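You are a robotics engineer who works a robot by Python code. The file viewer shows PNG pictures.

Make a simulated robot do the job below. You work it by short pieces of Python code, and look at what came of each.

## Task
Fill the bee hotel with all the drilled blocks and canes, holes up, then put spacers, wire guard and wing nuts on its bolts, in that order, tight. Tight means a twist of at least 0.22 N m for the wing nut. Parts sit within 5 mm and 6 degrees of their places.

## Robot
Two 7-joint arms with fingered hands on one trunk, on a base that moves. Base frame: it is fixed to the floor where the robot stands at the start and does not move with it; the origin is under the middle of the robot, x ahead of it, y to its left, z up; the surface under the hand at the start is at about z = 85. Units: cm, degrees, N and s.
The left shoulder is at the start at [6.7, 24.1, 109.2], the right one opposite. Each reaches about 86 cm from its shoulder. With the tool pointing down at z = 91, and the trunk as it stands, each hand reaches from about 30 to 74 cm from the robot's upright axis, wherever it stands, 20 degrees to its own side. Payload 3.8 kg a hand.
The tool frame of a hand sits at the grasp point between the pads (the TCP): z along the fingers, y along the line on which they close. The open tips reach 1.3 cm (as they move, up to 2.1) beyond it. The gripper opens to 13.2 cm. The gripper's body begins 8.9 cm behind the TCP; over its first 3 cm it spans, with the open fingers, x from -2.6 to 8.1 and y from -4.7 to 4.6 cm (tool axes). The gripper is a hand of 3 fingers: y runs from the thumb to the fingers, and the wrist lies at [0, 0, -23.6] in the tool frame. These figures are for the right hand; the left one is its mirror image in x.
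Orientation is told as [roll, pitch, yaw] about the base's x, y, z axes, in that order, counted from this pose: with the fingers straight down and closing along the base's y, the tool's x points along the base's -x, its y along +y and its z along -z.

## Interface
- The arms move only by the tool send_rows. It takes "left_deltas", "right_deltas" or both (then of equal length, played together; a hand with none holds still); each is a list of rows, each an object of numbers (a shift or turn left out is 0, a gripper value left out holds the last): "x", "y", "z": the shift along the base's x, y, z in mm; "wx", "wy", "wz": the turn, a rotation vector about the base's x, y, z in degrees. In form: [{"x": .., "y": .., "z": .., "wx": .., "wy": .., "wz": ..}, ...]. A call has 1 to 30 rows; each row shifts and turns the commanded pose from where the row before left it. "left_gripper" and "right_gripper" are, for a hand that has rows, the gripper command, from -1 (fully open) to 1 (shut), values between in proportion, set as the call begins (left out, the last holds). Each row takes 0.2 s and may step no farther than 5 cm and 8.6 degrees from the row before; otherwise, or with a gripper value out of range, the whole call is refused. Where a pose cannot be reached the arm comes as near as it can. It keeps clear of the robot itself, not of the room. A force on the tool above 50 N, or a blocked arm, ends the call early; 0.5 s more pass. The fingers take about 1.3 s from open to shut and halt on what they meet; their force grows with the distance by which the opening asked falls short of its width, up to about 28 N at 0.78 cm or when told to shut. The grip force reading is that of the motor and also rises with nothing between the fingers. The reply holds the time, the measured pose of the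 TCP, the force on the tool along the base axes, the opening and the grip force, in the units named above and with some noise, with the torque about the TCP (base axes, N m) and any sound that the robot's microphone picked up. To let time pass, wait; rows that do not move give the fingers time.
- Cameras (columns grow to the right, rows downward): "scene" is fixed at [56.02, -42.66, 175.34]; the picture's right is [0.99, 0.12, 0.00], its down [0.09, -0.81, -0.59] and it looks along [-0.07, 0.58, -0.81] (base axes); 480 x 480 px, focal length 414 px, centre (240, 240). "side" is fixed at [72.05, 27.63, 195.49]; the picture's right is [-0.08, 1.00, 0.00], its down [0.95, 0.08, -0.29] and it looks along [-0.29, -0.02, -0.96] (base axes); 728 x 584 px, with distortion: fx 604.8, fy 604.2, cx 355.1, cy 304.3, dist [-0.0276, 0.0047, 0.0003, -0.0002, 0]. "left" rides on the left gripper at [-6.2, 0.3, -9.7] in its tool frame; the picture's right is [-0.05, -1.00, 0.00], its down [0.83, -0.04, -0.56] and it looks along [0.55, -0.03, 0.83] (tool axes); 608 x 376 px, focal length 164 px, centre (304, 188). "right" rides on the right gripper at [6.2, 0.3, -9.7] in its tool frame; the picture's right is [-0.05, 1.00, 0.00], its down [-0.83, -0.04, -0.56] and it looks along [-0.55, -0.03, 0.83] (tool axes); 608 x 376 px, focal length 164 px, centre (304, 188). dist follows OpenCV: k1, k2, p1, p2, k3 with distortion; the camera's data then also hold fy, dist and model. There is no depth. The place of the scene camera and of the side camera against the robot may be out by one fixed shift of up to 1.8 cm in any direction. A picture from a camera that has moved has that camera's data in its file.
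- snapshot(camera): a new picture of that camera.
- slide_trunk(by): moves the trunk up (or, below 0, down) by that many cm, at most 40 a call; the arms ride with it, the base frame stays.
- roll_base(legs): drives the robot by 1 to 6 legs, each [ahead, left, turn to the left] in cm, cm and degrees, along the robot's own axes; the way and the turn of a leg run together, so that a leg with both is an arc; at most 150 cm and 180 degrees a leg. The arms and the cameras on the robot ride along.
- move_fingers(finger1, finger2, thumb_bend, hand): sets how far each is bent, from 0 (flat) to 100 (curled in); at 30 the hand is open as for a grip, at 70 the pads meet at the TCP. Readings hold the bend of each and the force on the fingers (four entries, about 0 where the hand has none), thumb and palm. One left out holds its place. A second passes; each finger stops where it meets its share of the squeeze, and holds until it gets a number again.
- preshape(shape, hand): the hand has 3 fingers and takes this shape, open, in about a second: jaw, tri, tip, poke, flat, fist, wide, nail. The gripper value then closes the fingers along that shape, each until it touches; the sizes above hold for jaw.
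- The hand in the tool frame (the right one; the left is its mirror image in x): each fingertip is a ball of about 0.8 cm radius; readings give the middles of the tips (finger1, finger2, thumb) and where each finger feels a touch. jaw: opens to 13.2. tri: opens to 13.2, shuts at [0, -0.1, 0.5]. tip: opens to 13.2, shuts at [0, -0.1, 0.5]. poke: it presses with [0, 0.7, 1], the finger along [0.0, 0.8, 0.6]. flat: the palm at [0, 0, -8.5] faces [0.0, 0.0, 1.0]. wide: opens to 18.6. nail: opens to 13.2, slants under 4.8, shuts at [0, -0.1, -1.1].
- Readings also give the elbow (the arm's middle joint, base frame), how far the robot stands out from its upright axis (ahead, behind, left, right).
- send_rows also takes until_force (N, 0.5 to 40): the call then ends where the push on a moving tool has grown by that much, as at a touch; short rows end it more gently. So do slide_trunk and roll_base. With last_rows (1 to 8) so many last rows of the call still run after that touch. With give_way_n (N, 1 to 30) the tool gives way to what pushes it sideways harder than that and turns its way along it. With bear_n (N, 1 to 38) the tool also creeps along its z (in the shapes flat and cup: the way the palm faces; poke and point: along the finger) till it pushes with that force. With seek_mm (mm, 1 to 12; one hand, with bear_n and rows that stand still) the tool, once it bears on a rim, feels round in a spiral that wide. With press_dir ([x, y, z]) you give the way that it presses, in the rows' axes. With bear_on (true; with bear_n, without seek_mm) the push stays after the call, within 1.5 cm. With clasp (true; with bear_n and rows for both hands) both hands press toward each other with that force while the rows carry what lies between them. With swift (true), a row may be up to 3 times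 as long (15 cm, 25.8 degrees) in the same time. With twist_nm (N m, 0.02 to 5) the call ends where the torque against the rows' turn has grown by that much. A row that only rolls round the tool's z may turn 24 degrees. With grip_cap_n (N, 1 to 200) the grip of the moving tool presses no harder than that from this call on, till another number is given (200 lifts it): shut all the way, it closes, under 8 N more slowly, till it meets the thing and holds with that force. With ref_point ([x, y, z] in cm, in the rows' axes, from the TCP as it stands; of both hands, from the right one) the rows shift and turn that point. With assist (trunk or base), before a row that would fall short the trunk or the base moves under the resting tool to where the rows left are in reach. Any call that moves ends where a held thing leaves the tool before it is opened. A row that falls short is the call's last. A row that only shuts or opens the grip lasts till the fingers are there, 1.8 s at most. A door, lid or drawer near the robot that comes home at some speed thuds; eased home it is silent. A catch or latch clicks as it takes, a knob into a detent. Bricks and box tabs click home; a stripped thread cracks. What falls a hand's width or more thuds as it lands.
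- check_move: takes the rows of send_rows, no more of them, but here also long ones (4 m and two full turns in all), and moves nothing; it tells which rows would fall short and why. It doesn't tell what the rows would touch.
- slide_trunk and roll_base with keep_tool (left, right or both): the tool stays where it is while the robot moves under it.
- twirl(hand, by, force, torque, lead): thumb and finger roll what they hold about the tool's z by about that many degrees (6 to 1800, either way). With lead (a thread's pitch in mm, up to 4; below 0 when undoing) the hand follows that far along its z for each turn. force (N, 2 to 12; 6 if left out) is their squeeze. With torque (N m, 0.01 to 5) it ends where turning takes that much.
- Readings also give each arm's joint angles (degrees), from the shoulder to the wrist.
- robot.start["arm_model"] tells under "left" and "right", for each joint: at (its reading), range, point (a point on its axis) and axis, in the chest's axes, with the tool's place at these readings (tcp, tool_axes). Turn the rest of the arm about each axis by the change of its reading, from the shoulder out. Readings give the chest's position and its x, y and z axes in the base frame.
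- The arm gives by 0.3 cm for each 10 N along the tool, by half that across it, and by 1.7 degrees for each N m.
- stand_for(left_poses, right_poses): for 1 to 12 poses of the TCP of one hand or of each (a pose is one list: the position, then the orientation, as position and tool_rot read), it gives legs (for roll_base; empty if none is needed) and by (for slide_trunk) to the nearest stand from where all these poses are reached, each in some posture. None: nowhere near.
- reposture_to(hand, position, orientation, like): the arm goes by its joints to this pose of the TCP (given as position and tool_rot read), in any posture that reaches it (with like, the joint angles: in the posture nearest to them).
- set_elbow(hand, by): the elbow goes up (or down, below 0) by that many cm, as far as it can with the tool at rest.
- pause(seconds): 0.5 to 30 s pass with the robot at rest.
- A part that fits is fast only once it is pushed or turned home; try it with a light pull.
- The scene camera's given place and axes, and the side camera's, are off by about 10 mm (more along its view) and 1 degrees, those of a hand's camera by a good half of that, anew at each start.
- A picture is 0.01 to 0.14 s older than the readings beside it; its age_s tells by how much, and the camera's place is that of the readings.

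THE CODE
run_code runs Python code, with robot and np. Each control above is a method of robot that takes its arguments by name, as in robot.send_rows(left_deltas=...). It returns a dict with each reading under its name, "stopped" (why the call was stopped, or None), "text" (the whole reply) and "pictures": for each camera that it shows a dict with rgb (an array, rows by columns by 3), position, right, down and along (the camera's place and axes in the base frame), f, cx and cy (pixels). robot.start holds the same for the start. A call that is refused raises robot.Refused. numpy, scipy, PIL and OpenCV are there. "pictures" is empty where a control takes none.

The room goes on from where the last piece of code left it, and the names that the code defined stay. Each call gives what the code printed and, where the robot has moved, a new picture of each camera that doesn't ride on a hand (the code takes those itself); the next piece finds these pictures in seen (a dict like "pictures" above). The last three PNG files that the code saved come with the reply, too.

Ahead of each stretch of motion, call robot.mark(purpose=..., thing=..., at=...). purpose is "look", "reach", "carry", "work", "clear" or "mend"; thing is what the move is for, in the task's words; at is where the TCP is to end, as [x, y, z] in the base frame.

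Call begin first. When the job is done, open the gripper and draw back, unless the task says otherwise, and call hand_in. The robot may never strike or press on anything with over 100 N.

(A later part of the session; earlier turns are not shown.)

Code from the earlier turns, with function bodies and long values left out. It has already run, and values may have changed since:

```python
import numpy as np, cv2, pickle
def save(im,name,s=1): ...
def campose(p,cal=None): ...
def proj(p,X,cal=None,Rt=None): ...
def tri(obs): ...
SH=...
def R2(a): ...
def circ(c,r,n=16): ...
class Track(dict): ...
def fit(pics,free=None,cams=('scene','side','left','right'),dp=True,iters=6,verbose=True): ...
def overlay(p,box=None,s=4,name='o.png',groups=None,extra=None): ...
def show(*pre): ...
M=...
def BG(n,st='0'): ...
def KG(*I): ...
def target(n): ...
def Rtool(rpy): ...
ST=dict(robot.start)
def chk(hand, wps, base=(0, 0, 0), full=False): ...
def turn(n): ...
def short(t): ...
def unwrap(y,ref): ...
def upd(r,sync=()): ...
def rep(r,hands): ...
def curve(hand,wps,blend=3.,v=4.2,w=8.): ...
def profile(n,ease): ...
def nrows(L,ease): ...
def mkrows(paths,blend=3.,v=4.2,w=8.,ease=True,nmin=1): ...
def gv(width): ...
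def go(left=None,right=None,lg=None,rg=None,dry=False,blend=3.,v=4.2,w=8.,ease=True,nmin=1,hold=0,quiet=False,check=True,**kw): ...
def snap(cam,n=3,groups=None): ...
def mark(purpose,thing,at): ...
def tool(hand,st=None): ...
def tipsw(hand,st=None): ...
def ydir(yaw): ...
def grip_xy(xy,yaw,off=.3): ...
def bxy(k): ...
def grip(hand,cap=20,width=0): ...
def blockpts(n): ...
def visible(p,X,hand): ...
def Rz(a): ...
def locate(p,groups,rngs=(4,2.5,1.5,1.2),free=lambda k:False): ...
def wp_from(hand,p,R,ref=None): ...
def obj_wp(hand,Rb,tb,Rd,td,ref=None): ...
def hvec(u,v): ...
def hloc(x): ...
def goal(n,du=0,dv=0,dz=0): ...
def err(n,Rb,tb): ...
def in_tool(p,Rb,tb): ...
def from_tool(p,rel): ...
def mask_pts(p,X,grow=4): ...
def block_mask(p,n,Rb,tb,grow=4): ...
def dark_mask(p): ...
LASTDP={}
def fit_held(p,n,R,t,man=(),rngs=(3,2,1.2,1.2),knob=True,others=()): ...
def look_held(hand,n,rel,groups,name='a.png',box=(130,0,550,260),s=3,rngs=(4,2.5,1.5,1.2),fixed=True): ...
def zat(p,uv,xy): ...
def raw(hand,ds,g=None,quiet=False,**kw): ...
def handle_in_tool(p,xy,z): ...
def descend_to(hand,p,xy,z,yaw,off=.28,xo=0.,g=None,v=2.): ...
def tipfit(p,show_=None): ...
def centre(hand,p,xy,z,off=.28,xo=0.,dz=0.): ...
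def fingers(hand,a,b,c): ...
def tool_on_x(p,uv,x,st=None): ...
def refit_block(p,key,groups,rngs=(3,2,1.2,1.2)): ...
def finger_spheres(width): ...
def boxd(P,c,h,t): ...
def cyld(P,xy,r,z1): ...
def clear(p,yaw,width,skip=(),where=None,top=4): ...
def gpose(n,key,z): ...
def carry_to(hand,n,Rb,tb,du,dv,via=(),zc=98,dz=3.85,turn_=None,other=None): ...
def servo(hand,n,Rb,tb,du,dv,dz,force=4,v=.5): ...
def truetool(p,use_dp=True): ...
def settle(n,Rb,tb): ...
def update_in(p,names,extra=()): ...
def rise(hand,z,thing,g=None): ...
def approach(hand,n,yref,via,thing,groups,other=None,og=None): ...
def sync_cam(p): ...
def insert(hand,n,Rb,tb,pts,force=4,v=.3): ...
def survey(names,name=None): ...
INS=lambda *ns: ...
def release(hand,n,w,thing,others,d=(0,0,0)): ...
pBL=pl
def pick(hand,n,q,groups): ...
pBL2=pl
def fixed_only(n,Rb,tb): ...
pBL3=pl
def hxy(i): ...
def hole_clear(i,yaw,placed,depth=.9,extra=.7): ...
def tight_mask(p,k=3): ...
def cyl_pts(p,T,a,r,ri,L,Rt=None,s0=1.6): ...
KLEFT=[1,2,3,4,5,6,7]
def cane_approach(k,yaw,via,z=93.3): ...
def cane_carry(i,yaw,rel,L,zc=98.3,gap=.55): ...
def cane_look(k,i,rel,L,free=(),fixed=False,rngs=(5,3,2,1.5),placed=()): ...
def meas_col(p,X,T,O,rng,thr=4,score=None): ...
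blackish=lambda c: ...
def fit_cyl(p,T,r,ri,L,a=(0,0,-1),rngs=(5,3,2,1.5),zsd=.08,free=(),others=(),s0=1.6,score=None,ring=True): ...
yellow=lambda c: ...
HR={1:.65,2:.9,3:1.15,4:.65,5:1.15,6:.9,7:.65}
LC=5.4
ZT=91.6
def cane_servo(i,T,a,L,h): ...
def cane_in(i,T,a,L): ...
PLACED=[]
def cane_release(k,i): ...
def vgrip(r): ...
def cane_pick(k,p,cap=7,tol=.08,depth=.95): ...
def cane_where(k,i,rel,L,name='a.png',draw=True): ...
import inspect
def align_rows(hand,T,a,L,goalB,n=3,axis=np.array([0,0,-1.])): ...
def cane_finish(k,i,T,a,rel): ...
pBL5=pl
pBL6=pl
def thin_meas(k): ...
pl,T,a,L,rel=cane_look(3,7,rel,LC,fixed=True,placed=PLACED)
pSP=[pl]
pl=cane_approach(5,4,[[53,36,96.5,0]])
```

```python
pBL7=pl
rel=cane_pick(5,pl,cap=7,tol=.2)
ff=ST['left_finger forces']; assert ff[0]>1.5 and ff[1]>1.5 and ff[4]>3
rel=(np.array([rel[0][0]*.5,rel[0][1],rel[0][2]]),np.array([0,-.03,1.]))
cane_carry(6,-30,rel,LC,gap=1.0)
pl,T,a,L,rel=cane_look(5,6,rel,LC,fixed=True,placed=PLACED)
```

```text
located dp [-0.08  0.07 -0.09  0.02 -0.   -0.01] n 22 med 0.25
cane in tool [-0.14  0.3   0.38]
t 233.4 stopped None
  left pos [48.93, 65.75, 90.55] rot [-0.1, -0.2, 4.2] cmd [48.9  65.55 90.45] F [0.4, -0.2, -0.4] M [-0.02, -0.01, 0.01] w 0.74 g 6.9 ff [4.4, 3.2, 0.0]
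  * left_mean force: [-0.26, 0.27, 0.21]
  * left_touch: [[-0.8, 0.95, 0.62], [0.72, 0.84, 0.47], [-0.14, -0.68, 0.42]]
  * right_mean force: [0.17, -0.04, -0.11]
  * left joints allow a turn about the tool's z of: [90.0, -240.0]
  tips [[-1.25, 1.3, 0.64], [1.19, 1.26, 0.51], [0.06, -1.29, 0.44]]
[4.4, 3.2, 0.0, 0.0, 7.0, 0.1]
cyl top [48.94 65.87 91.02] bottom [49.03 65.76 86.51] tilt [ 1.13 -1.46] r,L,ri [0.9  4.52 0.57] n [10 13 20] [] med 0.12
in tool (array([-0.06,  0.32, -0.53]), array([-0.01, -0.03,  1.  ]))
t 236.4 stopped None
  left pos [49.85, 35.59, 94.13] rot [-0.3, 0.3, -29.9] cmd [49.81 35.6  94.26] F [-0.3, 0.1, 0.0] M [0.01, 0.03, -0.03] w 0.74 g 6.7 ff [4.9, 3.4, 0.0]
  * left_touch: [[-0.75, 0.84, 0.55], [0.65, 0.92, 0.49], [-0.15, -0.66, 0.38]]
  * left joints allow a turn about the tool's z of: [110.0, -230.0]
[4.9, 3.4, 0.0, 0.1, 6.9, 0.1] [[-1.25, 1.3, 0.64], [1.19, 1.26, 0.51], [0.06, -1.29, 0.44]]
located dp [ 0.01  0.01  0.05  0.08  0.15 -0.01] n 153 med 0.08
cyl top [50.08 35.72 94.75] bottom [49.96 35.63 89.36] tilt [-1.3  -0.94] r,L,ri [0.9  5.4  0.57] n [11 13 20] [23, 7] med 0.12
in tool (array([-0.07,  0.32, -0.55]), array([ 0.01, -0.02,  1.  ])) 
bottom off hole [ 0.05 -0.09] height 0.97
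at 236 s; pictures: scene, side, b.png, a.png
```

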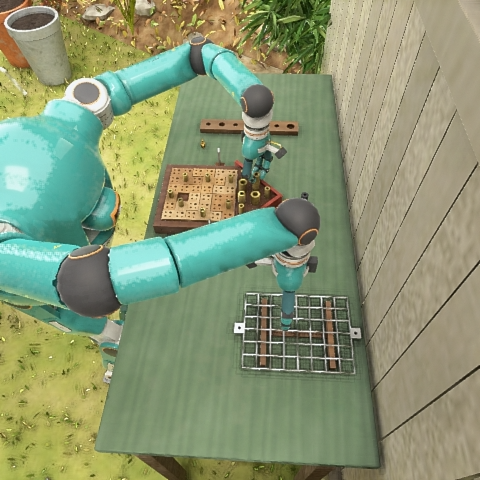

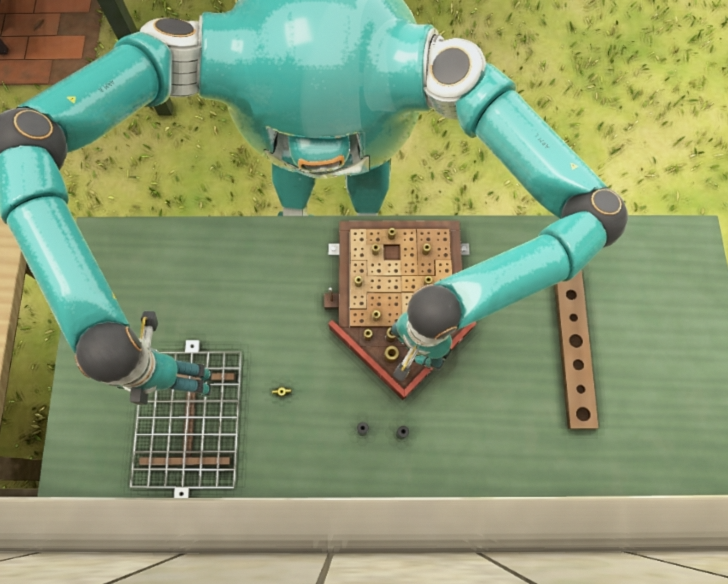

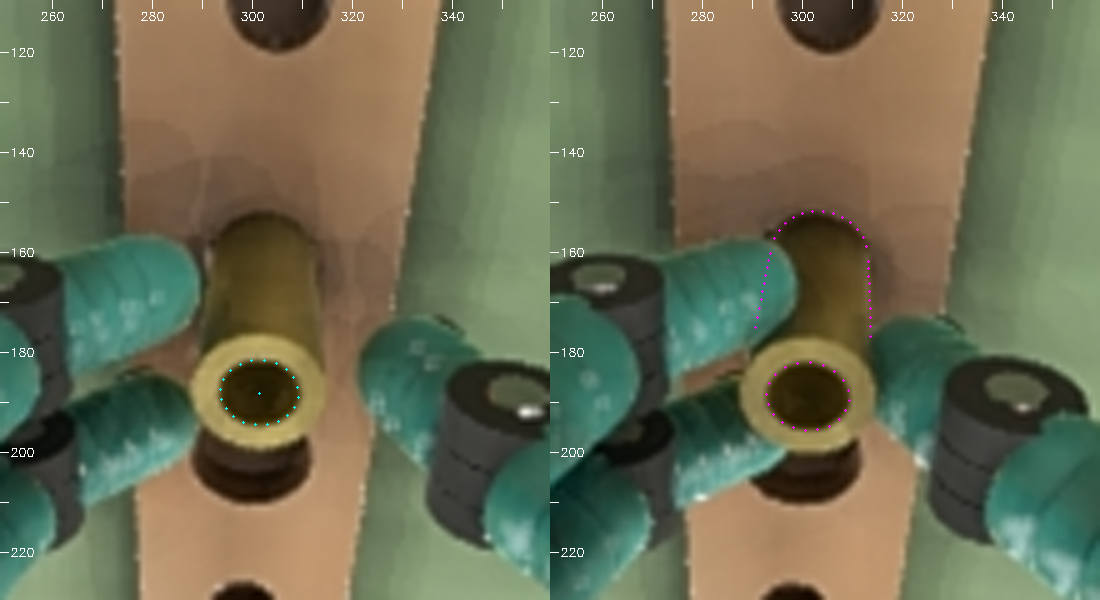

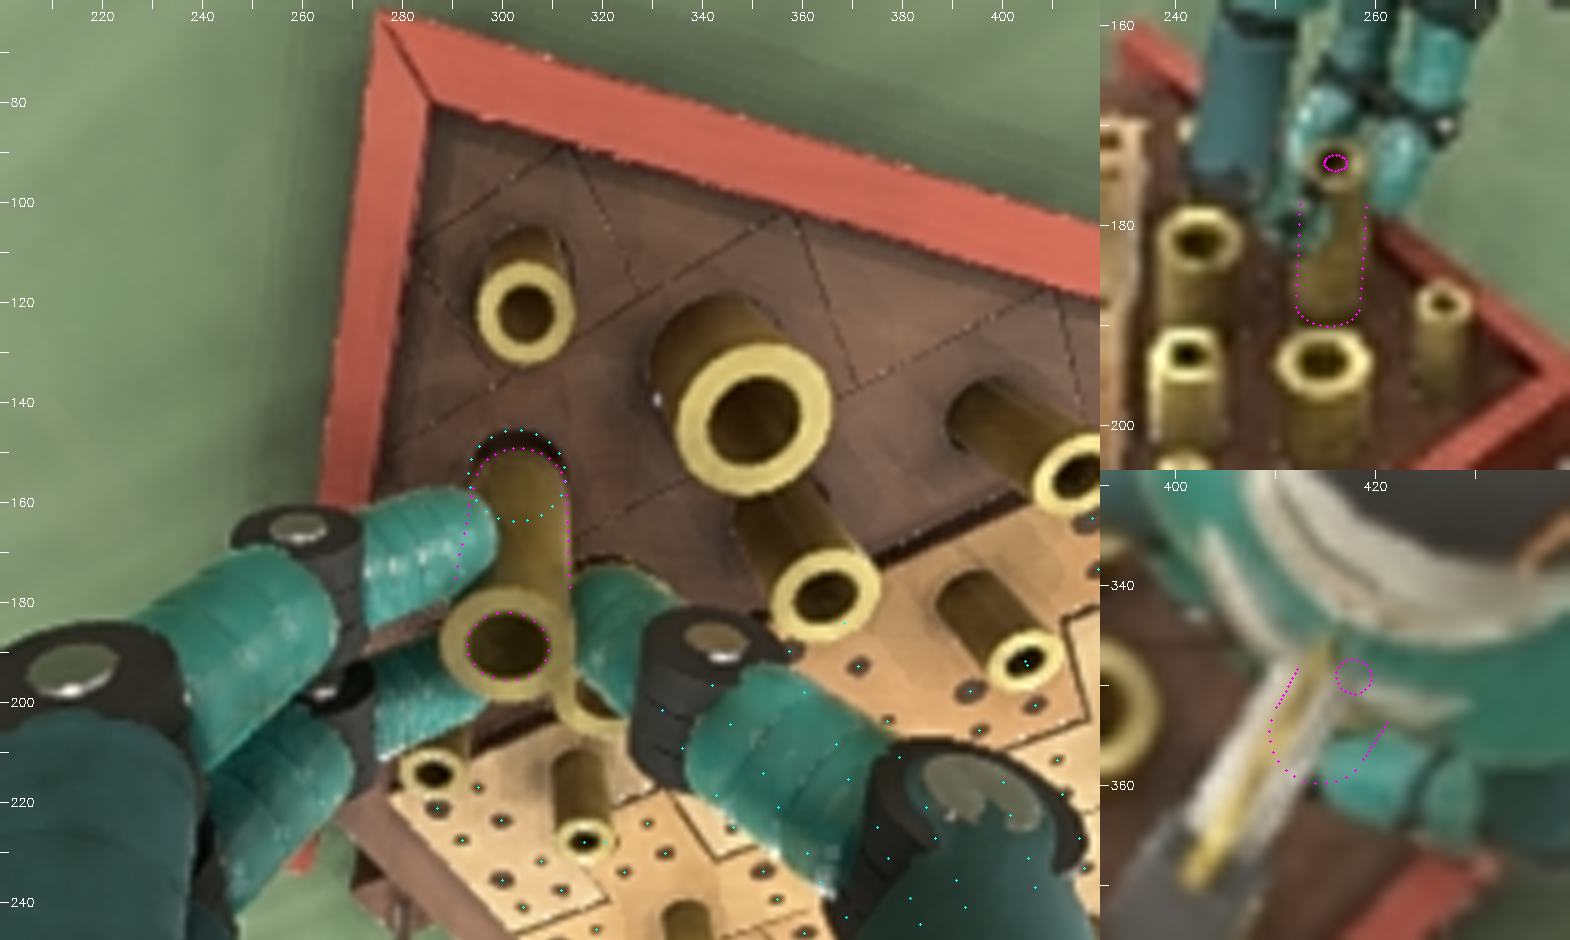

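```python
pSP.append(pl)
pl=cane_finish(5,6,T,a,rel)
```

```text
align [-0.16  0.01 -0.67] [ 0.94 -1.3   0.  ]
located dp [0.05 0.02 0.05 0.04 0.11 0.05] n 153 med 0.09
top [49.94 35.78 94.15] bottom off hole [0.04 0.05] height 0.36
t 239.8 stopped None
  left pos [49.73, 35.66, 91.3] rot [1.2, -0.6, -29.8] cmd [49.7  35.49 91.14] F [-0.2, 1.1, -0.3] M [0.0, -0.04, 0.01] w 0.74 g 7.0 ff [5.0, 3.3, 0.1]
  * left_touch: [[-0.8, 0.88, 0.62], [0.61, 0.91, 0.51], [-0.17, -0.56, 0.34]]
  * left joints allow a turn about the tool's z of: [110.0, -230.0]
[5.0, 3.3, 0.1, 0.1, 7.0, 0.0]
located dp [-0.06 -0.03 -0.08  0.04  0.02 -0.04] n 150 med 0.09
top [49.98 35.77 91.83] bottom off hole [0.07 0.05] height -1.96
at 240 s; pictures: scene, side, b.png
```

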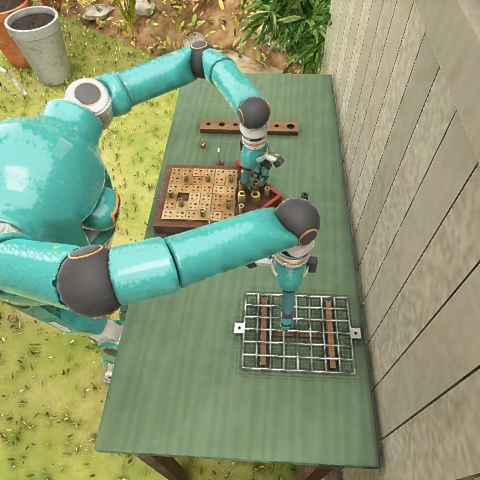

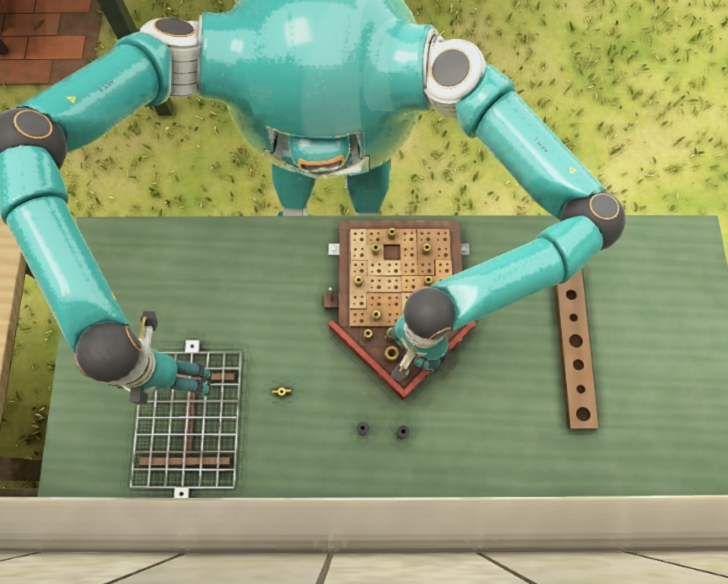

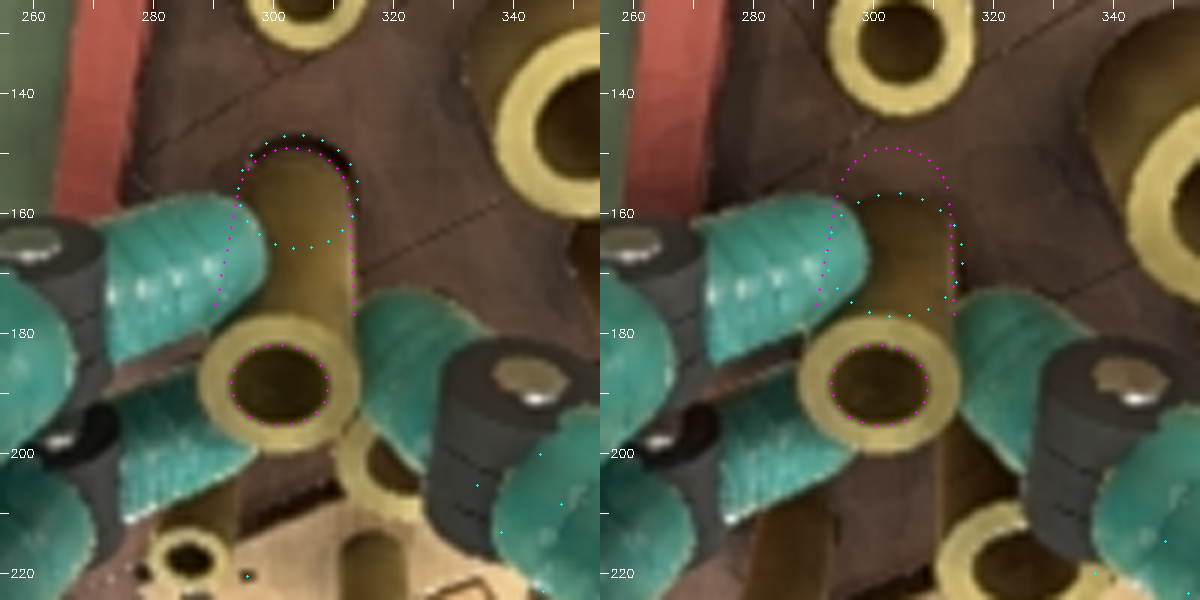

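```python
pSP.append(pl)
ims=[]
for q in pSP:
    X=np.vstack([np.c_[circ(bxy(n),1.0)[0],np.full(16,z)] for n in('sp1','sp2') for z in (85,90)])
    print(proj(q,X[::16]).round())
    ims.append(overlay(q,(100,0,500,130),3,None,[],X))
save(np.vstack(ims),'a.png')
print({k:round(float(v),2) for k,v in M.items() if k[:2] in('sp','bR','bL','nu','g1','g2')})
ims=[]
for q in (pBL,pBL2,pBL3,pBL6,pBL5,pBL7):
    c=np.r_[bxy('bL'),90.2]; u=proj(q,c).round().astype(int); X=np.array([[*bxy('bL'),z] for z in (87,88,89,90,91,92,93,93.5)])
    print(u); 
    ims.append(overlay(q,(u[0]-50,u[1]-40,u[0]+50,u[1]+40),5,None,[],X))
h=min(i.shape[0] for i in ims); w=min(i.shape[1] for i in ims)
save(np.vstack([np.hstack([i[:h,:w] for i in ims[:3]]),np.hstack([i[:h,:w] for i in ims[3:]])]),'b.png')
```

```text
[[418.   3.]
 [479. -53.]
 [311.  -2.]
 [303. -58.]]
[[ 321. -124.]
 [ 333. -263.]
 [ 231.  -42.]
 [ 191. -106.]]
[[ 330. -182.]
 [ 353. -481.]
 [ 217.  -69.]
 [ 148. -183.]]
{'bR.x': 39.94, 'bR.y': 19.62, 'bR.z': 93.65, 'bL.x': 37.91, 'bL.y': 45.73, 'bL.z': 93.43, 'sp1.x': 63.5, 'sp1.y': 27.08, 'sp1.z': 90.08, 'sp2.x': 63.58, 'sp2.y': 34.17, 'sp2.z': 90.02, 'nutR.x': 57.72, 'nutR.y': 12.03, 'nutR.z': 86.33, 'nutL.x': 30.9, 'nutL.y': 55.73, 'nutL.z': 86.32, 'g1.x': 50.7, 'g1.y': -5.24, 'g1.z': 87.07, 'g2.x': 76.7, 'g2.y': -3.28, 'g2.z': 87.02, 'sp1.br': 0.65, 'sp2.br': 0.65}
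[439  61]
[274 106]
[267 106]
[489 207]
[463 236]
[443 259]
at 240 s; pictures: a.png, b.png
```

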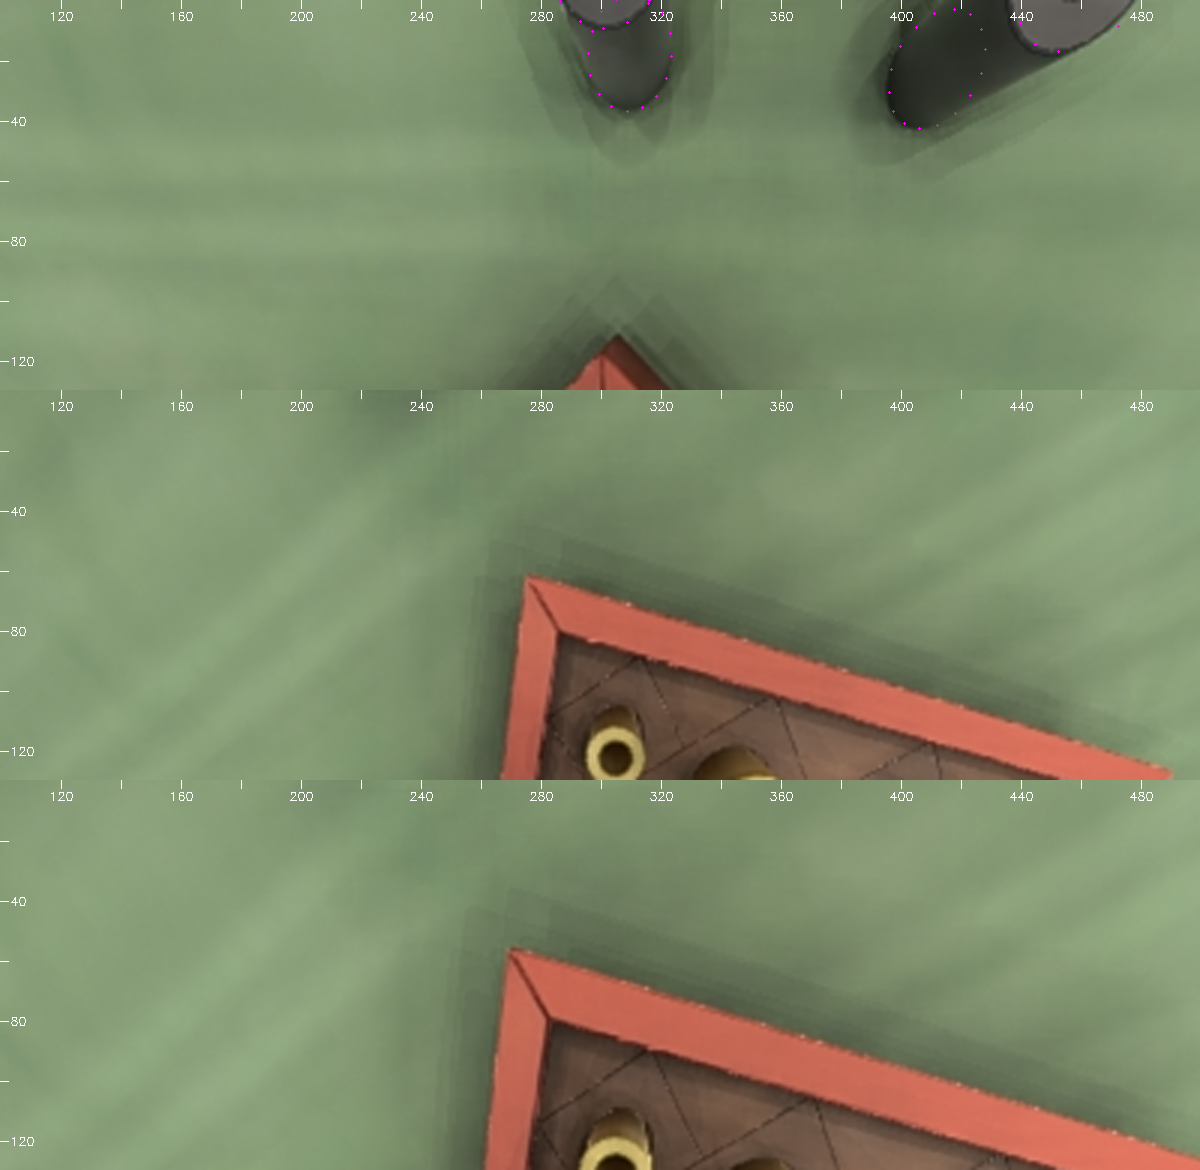

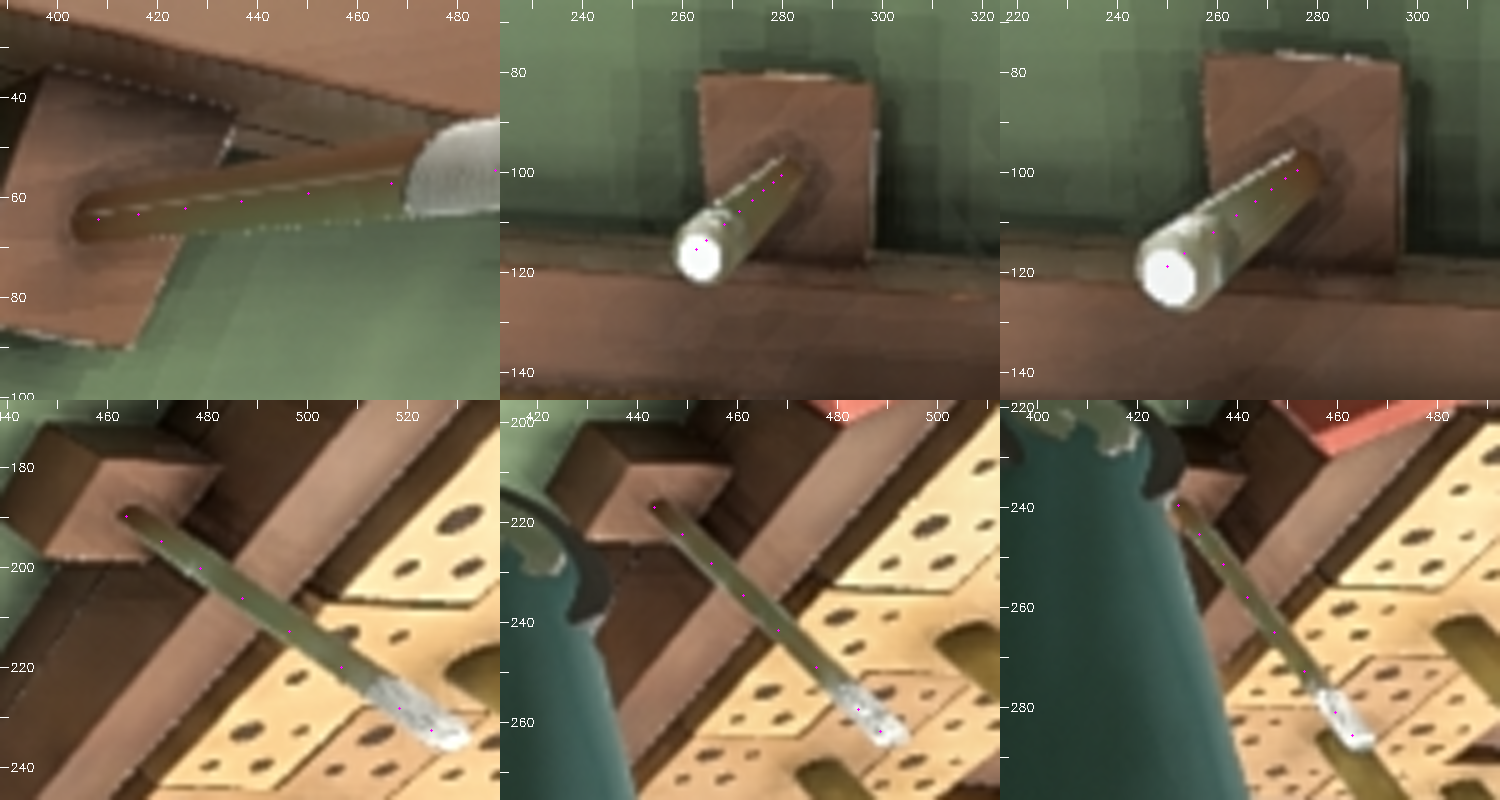

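```python
import scipy.ndimage as ndi
def bright_centre(q,uv,R=7,th=225):
    g=q['rgb'].astype(float).min(2); yy,xx=np.mgrid[:g.shape[0],:g.shape[1]]
    m=(g>th)&((xx-uv[0])**2+(yy-uv[1])**2<R*R); lab,n=ndi.label(m); k=np.argmax(ndi.sum(m,lab,range(1,n+1)))+1; m=lab==k
    return np.array([xx[m].mean(),yy[m].mean()]),m.sum()
obs=[]
for q,uv,R in((pBL2,(263.5,117.5),6),(pBL3,(250.3,120),7),(pBL6,(528.9,234.3),4),(pBL5,(490.9,263),3.5),(pBL7,(464.1,287.2),3.2)):
    c,n=bright_centre(q,uv,R); print(uv,c,n); obs.append((q,np.array(uv) if R<5 else c))
X=tri(obs); print(X,[ (proj(q,X)-u).round(2) for q,u in obs]); 
uv=R2(-M['H.t'])@(X[:2]-[M['H.x'],M['H.y']]); print('uv',uv)
ims=[]
for q in (pBL,pBL2,pBL3,pBL6,pBL5,pBL7):
    u=proj(q,X-[0,0,3]).round().astype(int); Y=np.vstack([np.c_[circ(X[:2],.3)[0],np.full(16,z)] for z in (87,X[2]-1.5,X[2])])
    ims.append(overlay(q,(u[0]-40,u[1]-32,u[0]+50,u[1]+38),6,None,[],Y))
h=min(i.shape[0] for i in ims); w=min(i.shape[1] for i in ims)
save(np.vstack([np.hstack([i[:h,:w] for i in ims[:3]]),np.hstack([i[:h,:w] for i in ims[3:]])]),'b.png'); XBL=X
```

```text
(263.5, 117.5) [263.5 117. ] 54
(250.3, 120) [250.29 121.  ] 83
(528.9, 234.3) [528.69 234.62] 16
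(490.9, 263) [490.12 262.5 ] 8
(464.1, 287.2) [463.4 286.1] 10
[37.97 45.71 93.7 ] [array([-0.43, -0.43]), array([-0.23, -0.45]), array([-0.78, -0.24]), array([0.17, 0.28]), array([ 0.77, -0.1 ])]
uv [ 3.96 13.02]
at 240 s; pictures: b.png
```

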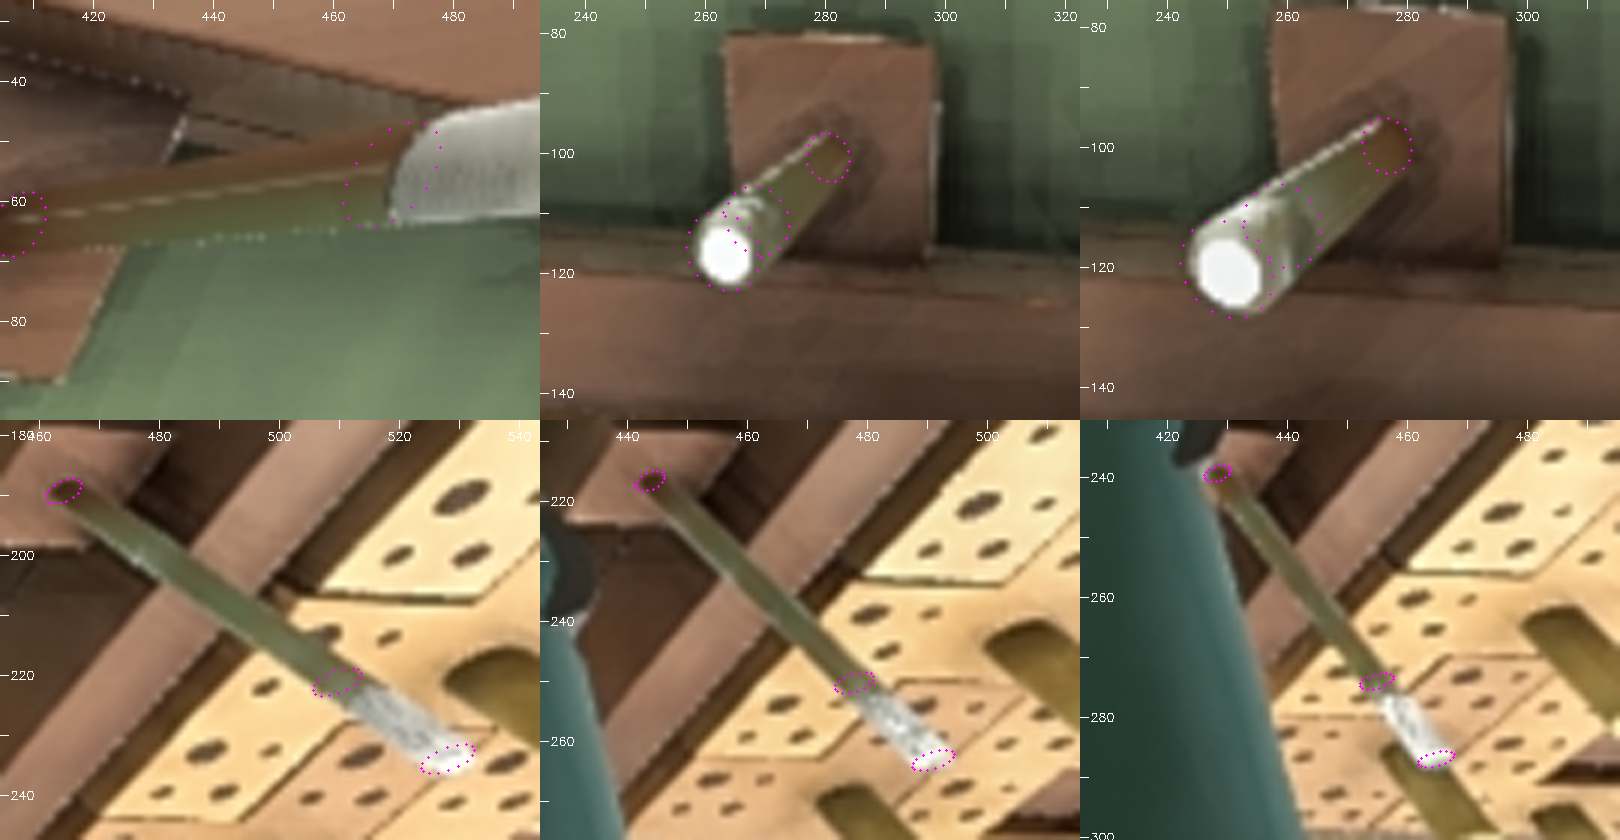

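```python
for n,v in(('bL',13.01),('bR',-13.01)):
    xy=np.array([M['H.x'],M['H.y']])+R2(M['H.t'])@np.array([3.97,v]); M[n+'.x'],M[n+'.y']=xy; M[n+'.z']=93.7; print(n,xy)
cane_release(5,6)
RS=1.0; w,off=vgrip(RS); yaw=-20; g=bxy('sp1')-off*ydir(yaw); mark('reach','spacer',[*g,89.6])
r=go(left=[[51.5,34.5,96,-30],[*g,95.5,yaw],[*g,92.5,yaw]],lg=gv(w+1.4),blend=2.5); assert not r['stopped']
HOT=[('he','out')]+sum([BG(n,'in')[1:] for n in SH],[])
def hotel_locate(p,extra_mask=None,rngs=(3,2,1.5,1.2)):
    m=dark_mask(p)
    for j in PLACED: m|=mask_pts(p,np.vstack([np.c_[circ(hxy(j),HR[j]+.1)[0],np.full(16,z)] for z in(88.4,ZT)]),2)
    if extra_mask is not None: m|=extra_mask
    p['mask']=m; p['dp']=np.zeros(6); locate(p,HOT,rngs=rngs); sync_cam(p)
p=snap('left',6); hotel_locate(p); pl=p
X=np.vstack([np.c_[circ(bxy(n),1.0)[0],np.full(16,z)] for n in('sp1','sp2') for z in (85,90.05)])
overlay(p,(150,100,450,320),4,'a.png',extra=X)
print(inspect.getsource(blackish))
```

```text
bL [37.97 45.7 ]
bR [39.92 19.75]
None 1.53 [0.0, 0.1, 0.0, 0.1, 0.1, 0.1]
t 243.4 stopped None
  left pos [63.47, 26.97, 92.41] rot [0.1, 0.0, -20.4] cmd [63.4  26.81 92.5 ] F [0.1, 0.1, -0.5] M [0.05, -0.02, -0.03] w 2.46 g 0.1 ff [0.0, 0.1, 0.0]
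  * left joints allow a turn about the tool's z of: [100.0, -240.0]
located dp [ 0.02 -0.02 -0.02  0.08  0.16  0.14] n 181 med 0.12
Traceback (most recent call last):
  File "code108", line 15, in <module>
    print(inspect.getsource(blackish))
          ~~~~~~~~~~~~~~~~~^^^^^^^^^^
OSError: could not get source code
at 243 s; pictures: scene, side, a.png
```

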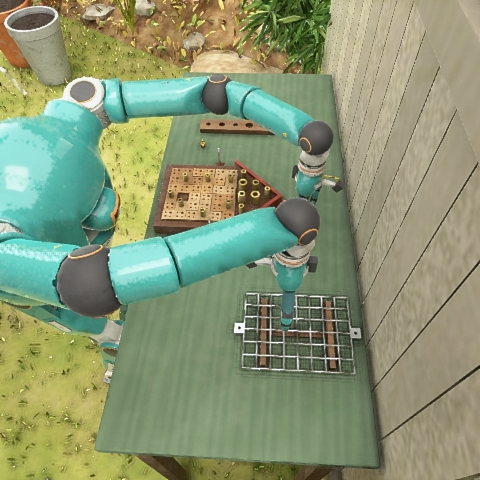

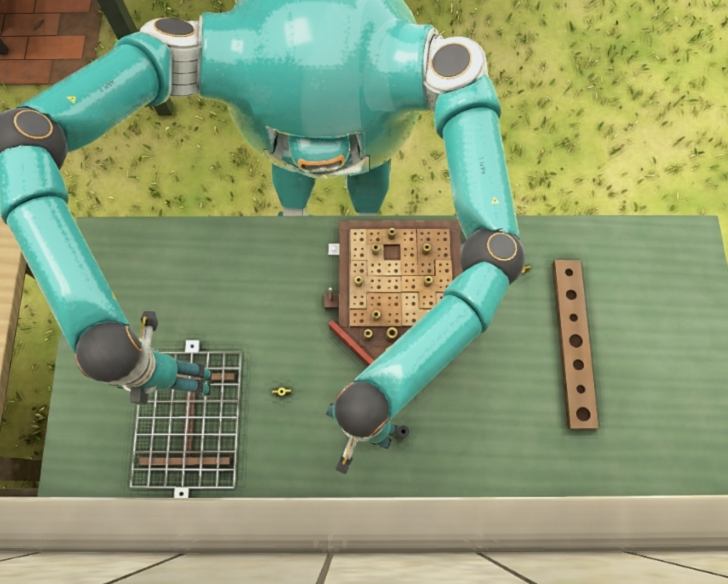

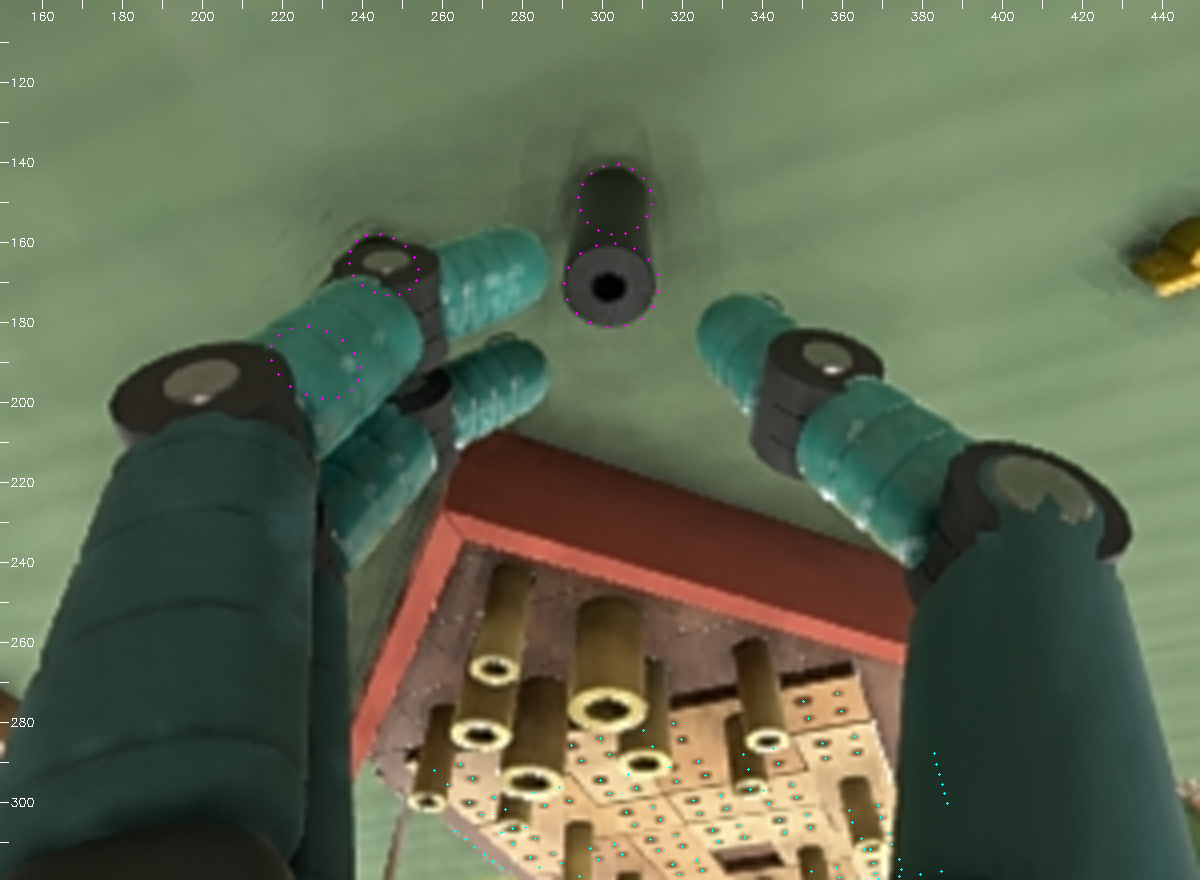

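```python
from scipy.optimize import least_squares
def tube_samples(p,T,a,R,ri,L,n=20):
    a=a/np.linalg.norm(a); Rc,c=campose(p); e1=c-T; e1-=a*(e1@a); D=np.linalg.norm(e1); e1/=D; e2=np.cross(a,e1); al=np.arccos(min(.999,R/D)); P=[];Q=[];K=[]
    cir=lambda t: np.cos(t)*e1+np.sin(t)*e2
    for t in np.linspace(0,2*np.pi,n,endpoint=False):
        P.append(T+ri*cir(t)); Q.append(T+ri*cir(t+.05)); K.append(0)
        P.append(T+R*cir(t)); Q.append(T+R*cir(t+.05)); K.append(1)
    for s in np.linspace(.25,.95,10):
        for sg in(1,-1): P.append(T+a*L*s+R*cir(sg*al)); Q.append(P[-1]+a*.1); K.append(2)
    for t in np.linspace(-al,al,13): P.append(T+a*L+R*cir(t)); Q.append(T+a*L+R*cir(t+.05)); K.append(3)
    return np.array(P),np.array(Q),np.array(K)
def edge_search(img,u,nrm,rng,mask=None,th=4):
    s=np.arange(-rng-1,rng+1.01,.25); xy=u[:,None,:]+s[None,:,None]*nrm[:,None,:]
    V=np.stack([ndi.map_coordinates(img[...,k],[xy[...,1],xy[...,0]],order=1,mode='nearest') for k in range(img.shape[2])],-1)
    g=np.linalg.norm(V[:,4:]-V[:,:-4],axis=-1); sg=s[2:-2]; out=np.full(len(u),np.nan)
    for i in range(len(u)):
        gi=g[i]*np.exp(-.5*(sg/(1.2*rng))**2); j=np.argmax(gi); 
        if j<1 or j>len(sg)-2 or g[i,j]<th: continue
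        lo=j; hi=j
        while lo>0 and g[i,lo-1]>.6*g[i,j] and j-lo<5: lo-=1
        while hi<len(sg)-1 and g[i,hi+1]>.6*g[i,j] and hi-j<5: hi+=1
        w=g[i,lo:hi+1]-.6*g[i,j]; out[i]=(w*sg[lo:hi+1]).sum()/w.sum()
    if mask is not None:
        bad=ndi.map_coordinates(mask.astype(float),[u[:,1],u[:,0]],order=1,mode='nearest')>.2; out[bad]=np.nan
    out[(u[:,0]<3)|(u[:,1]<3)|(u[:,0]>img.shape[1]-4)|(u[:,1]>img.shape[0]-4)]=np.nan
    return out
def teal_mask(p,d=2):
    c=p['rgb'].astype(float); m=(c[...,1]>c[...,0]*1.35+6)&(c[...,2]>c[...,0]*1.25+5); m=ndi.binary_opening(m,iterations=1); m=ndi.binary_closing(m,iterations=2)
    return ndi.binary_dilation(m,iterations=d)
def fit_tube(ps,T,a,R,ri,L,free=('x','y','tx','ty'),prior=None,rngs=(3,2,1.5),kinds=None,verbose=True):
    names=['x','y','z','tx','ty','R','ri','L']; a=np.array(a,float); a/=np.linalg.norm(a); v=np.r_[T,a[0],a[1],R,ri,L]; v0=v.copy(); idx=[names.index(n) for n in free]
    sd=dict(x=1,y=1,z=.3,tx=.2,ty=.2,R=.3,ri=.3,L=1); sd.update(prior or {}); sd=np.array([sd[n] for n in free])
    def unp(v): return v[:3],np.array([v[3],v[4],-np.sqrt(1-v[3]**2-v[4]**2)]),v[5],v[6],v[7]
    imgs=[np.sqrt(p['rgb'].astype(float)*255) for p in ps]; masks=[p.get('tmask',None) if 'tmask' in p else teal_mask(p) for p in ps]
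    for rng in rngs:
        obs=[]
        for ip,(p,img,m) in enumerate(zip(ps,imgs,masks)):
            P,Q,K=tube_samples(p,*unp(v)); u=proj(p,P); t=proj(p,Q)-u; t/=np.linalg.norm(t,axis=1)[:,None]; nr=np.c_[-t[:,1],t[:,0]]
            o=edge_search(img,u,nr,rng,m); ok=np.isfinite(o)
            if kinds is not None: ok&=np.isin(K,kinds[ip])
            obs.append((ok,u+np.nan_to_num(o)[:,None]*nr,nr,K))
        def res(x):
            w=v.copy(); w[idx]=x; out=[]
            for p,(ok,uo,nr,K) in zip(ps,obs): out.append((((proj(p,tube_samples(p,*unp(w))[0])-uo)*nr).sum(1))[ok])
            return np.r_[np.concatenate(out)/.3,(x-v0[idx])/sd]
        s=least_squares(res,v[idx],loss='soft_l1'); v[idx]=s.x
    T,a,R,ri,L=unp(v)
    if verbose: print('tube top',T,'bottom',T+a*L,'tilt',np.degrees(a[:2]),'R,ri,L',np.array([R,ri,L]),'n',[[int((o[0]&(o[3]==k)).sum()) for k in range(4)] for o in obs],'med',round(np.median(abs(s.fun[:-len(idx)]))*.3,2))
    return T,a,R,ri,L
T,a,R_,ri,L=fit_tube([p],np.r_[bxy('sp1'),90.05],[0,0,-1],1.0,.38,5.05,free=('x','y','z','R','ri','L'))
overlay(p,(275,130,330,190),14,'a.png',[],tube_samples(p,T,a,R_,ri,L)[0]); print(handle_in_tool(p,T[:2],T[2]))
```

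```text
tube top [63.49 27.15 90.05] bottom [63.49 27.15 84.98] tilt [0. 0.] R,ri,L [0.95 0.32 5.06] n [[20, 20, 20, 13]] med 0.17
[0.11 0.33 2.34]
at 243 s; pictures: a.png
```

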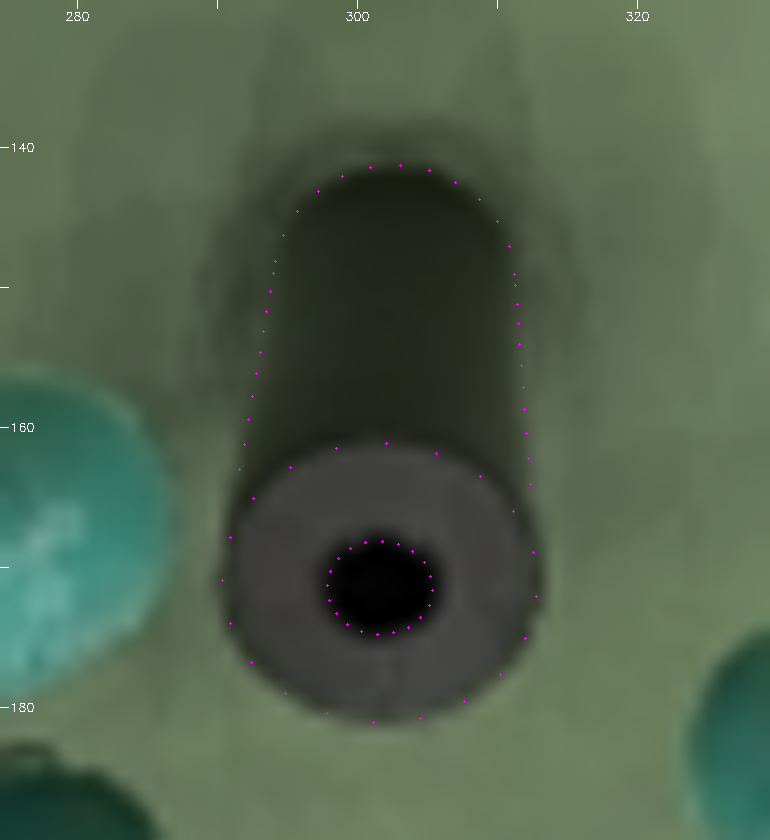

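```python
M['sp1.x'],M['sp1.y']=T[:2]; LS=5.1; ZS=90.1
def sp_in_tool(n,dp=None):
    q=snap('left',8); q['dp']=np.r_[0,0,0,LASTDP['left'][3:]]; hotel_locate(q)
    T,a,R_,ri,L=fit_tube([q],np.r_[bxy(n),ZS],[0,0,-1],.95,.32,LS,free=('x','y','tx','ty','R','ri'),rngs=(4,2,1.5)); tt,Rt=truetool(q)
    rel=(Rt.T@(T-tt),Rt.T@a); print('in tool',rel); return q,rel,overlay(q,(265,130,340,215),9,None,[],tube_samples(q,T,a,R_,ri,L)[0])
def sp_pick(n,yaw):
    w,off=vgrip(RS); g=bxy(n)-off*ydir(yaw)+Rtool([0,0,yaw])[:2,0]*-.04
    r=go(left=[[*g,91.5,yaw],[*g,ZS-1.0+.5,yaw]],blend=.4,v=1.0,until_force=3,quiet=True,grip_cap_n=8); assert not r['stopped']
    q,rel,im1=sp_in_tool(n)
    if abs(rel[0][0]-.04)>.2 or abs(rel[0][1]-off)>.25: save(im1,'a.png'); print('off centre'); return q,rel
    grip('left',8); print(ST['left_finger forces'])
    q,rel,im2=sp_in_tool(n); save(np.hstack([im1,im2]),'a.png'); return q,rel
q,rel=sp_pick('sp1',-20)
```

```text
located dp [-0.03  0.02 -0.01 -0.12  0.02  0.03] n 151 med 0.15
tube top [63.51 27.14 90.1 ] bottom [63.48 27.16 85.  ] tilt [-0.37  0.2 ] R,ri,L [0.94 0.31 5.1 ] n [[20, 20, 20, 13]] med 0.21
in tool (array([-0.09,  0.26, -0.48]), array([0.01, 0.01, 1.  ]))
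t 246.2 stopped None
  left pos [63.44, 27.06, 89.62] rot [-0.1, -0.3, -19.7] cmd [63.34 26.92 89.62] F [-0.8, -0.6, -0.2] M [0.02, 0.02, -0.02] w 1.09 g 5.5 ff [2.2, 1.9, 0.1]
  * left_mean force: [-0.12, -0.32, 0.17]
  * left_touch: [[-0.64, 0.88, 0.53], [0.68, 0.93, 0.49], [-0.13, -0.8, 0.38]]
  * right_mean force: [0.25, 0.21, -0.09]
  * left joints allow a turn about the tool's z of: [100.0, -240.0]
  tips [[-1.29, 1.26, 0.62], [1.18, 1.33, 0.53], [-0.01, -1.44, 0.35]]
[2.2, 1.9, 0.1, 0.0, 4.1, 0.1]
located dp [-0.01  0.   -0.   -0.11 -0.01  0.04] n 140 med 0.15
tube top [63.43 27.13 90.1 ] bottom [63.33 27.1  85.  ] tilt [-1.17 -0.3 ] R,ri,L [0.95 0.32 5.1 ] n [[20, 11, 9, 12]] med 0.21
in tool (array([ 0.01,  0.21, -0.44]), array([ 0.02, -0.01,  1.  ]))
at 246 s; pictures: scene, side, a.png
```

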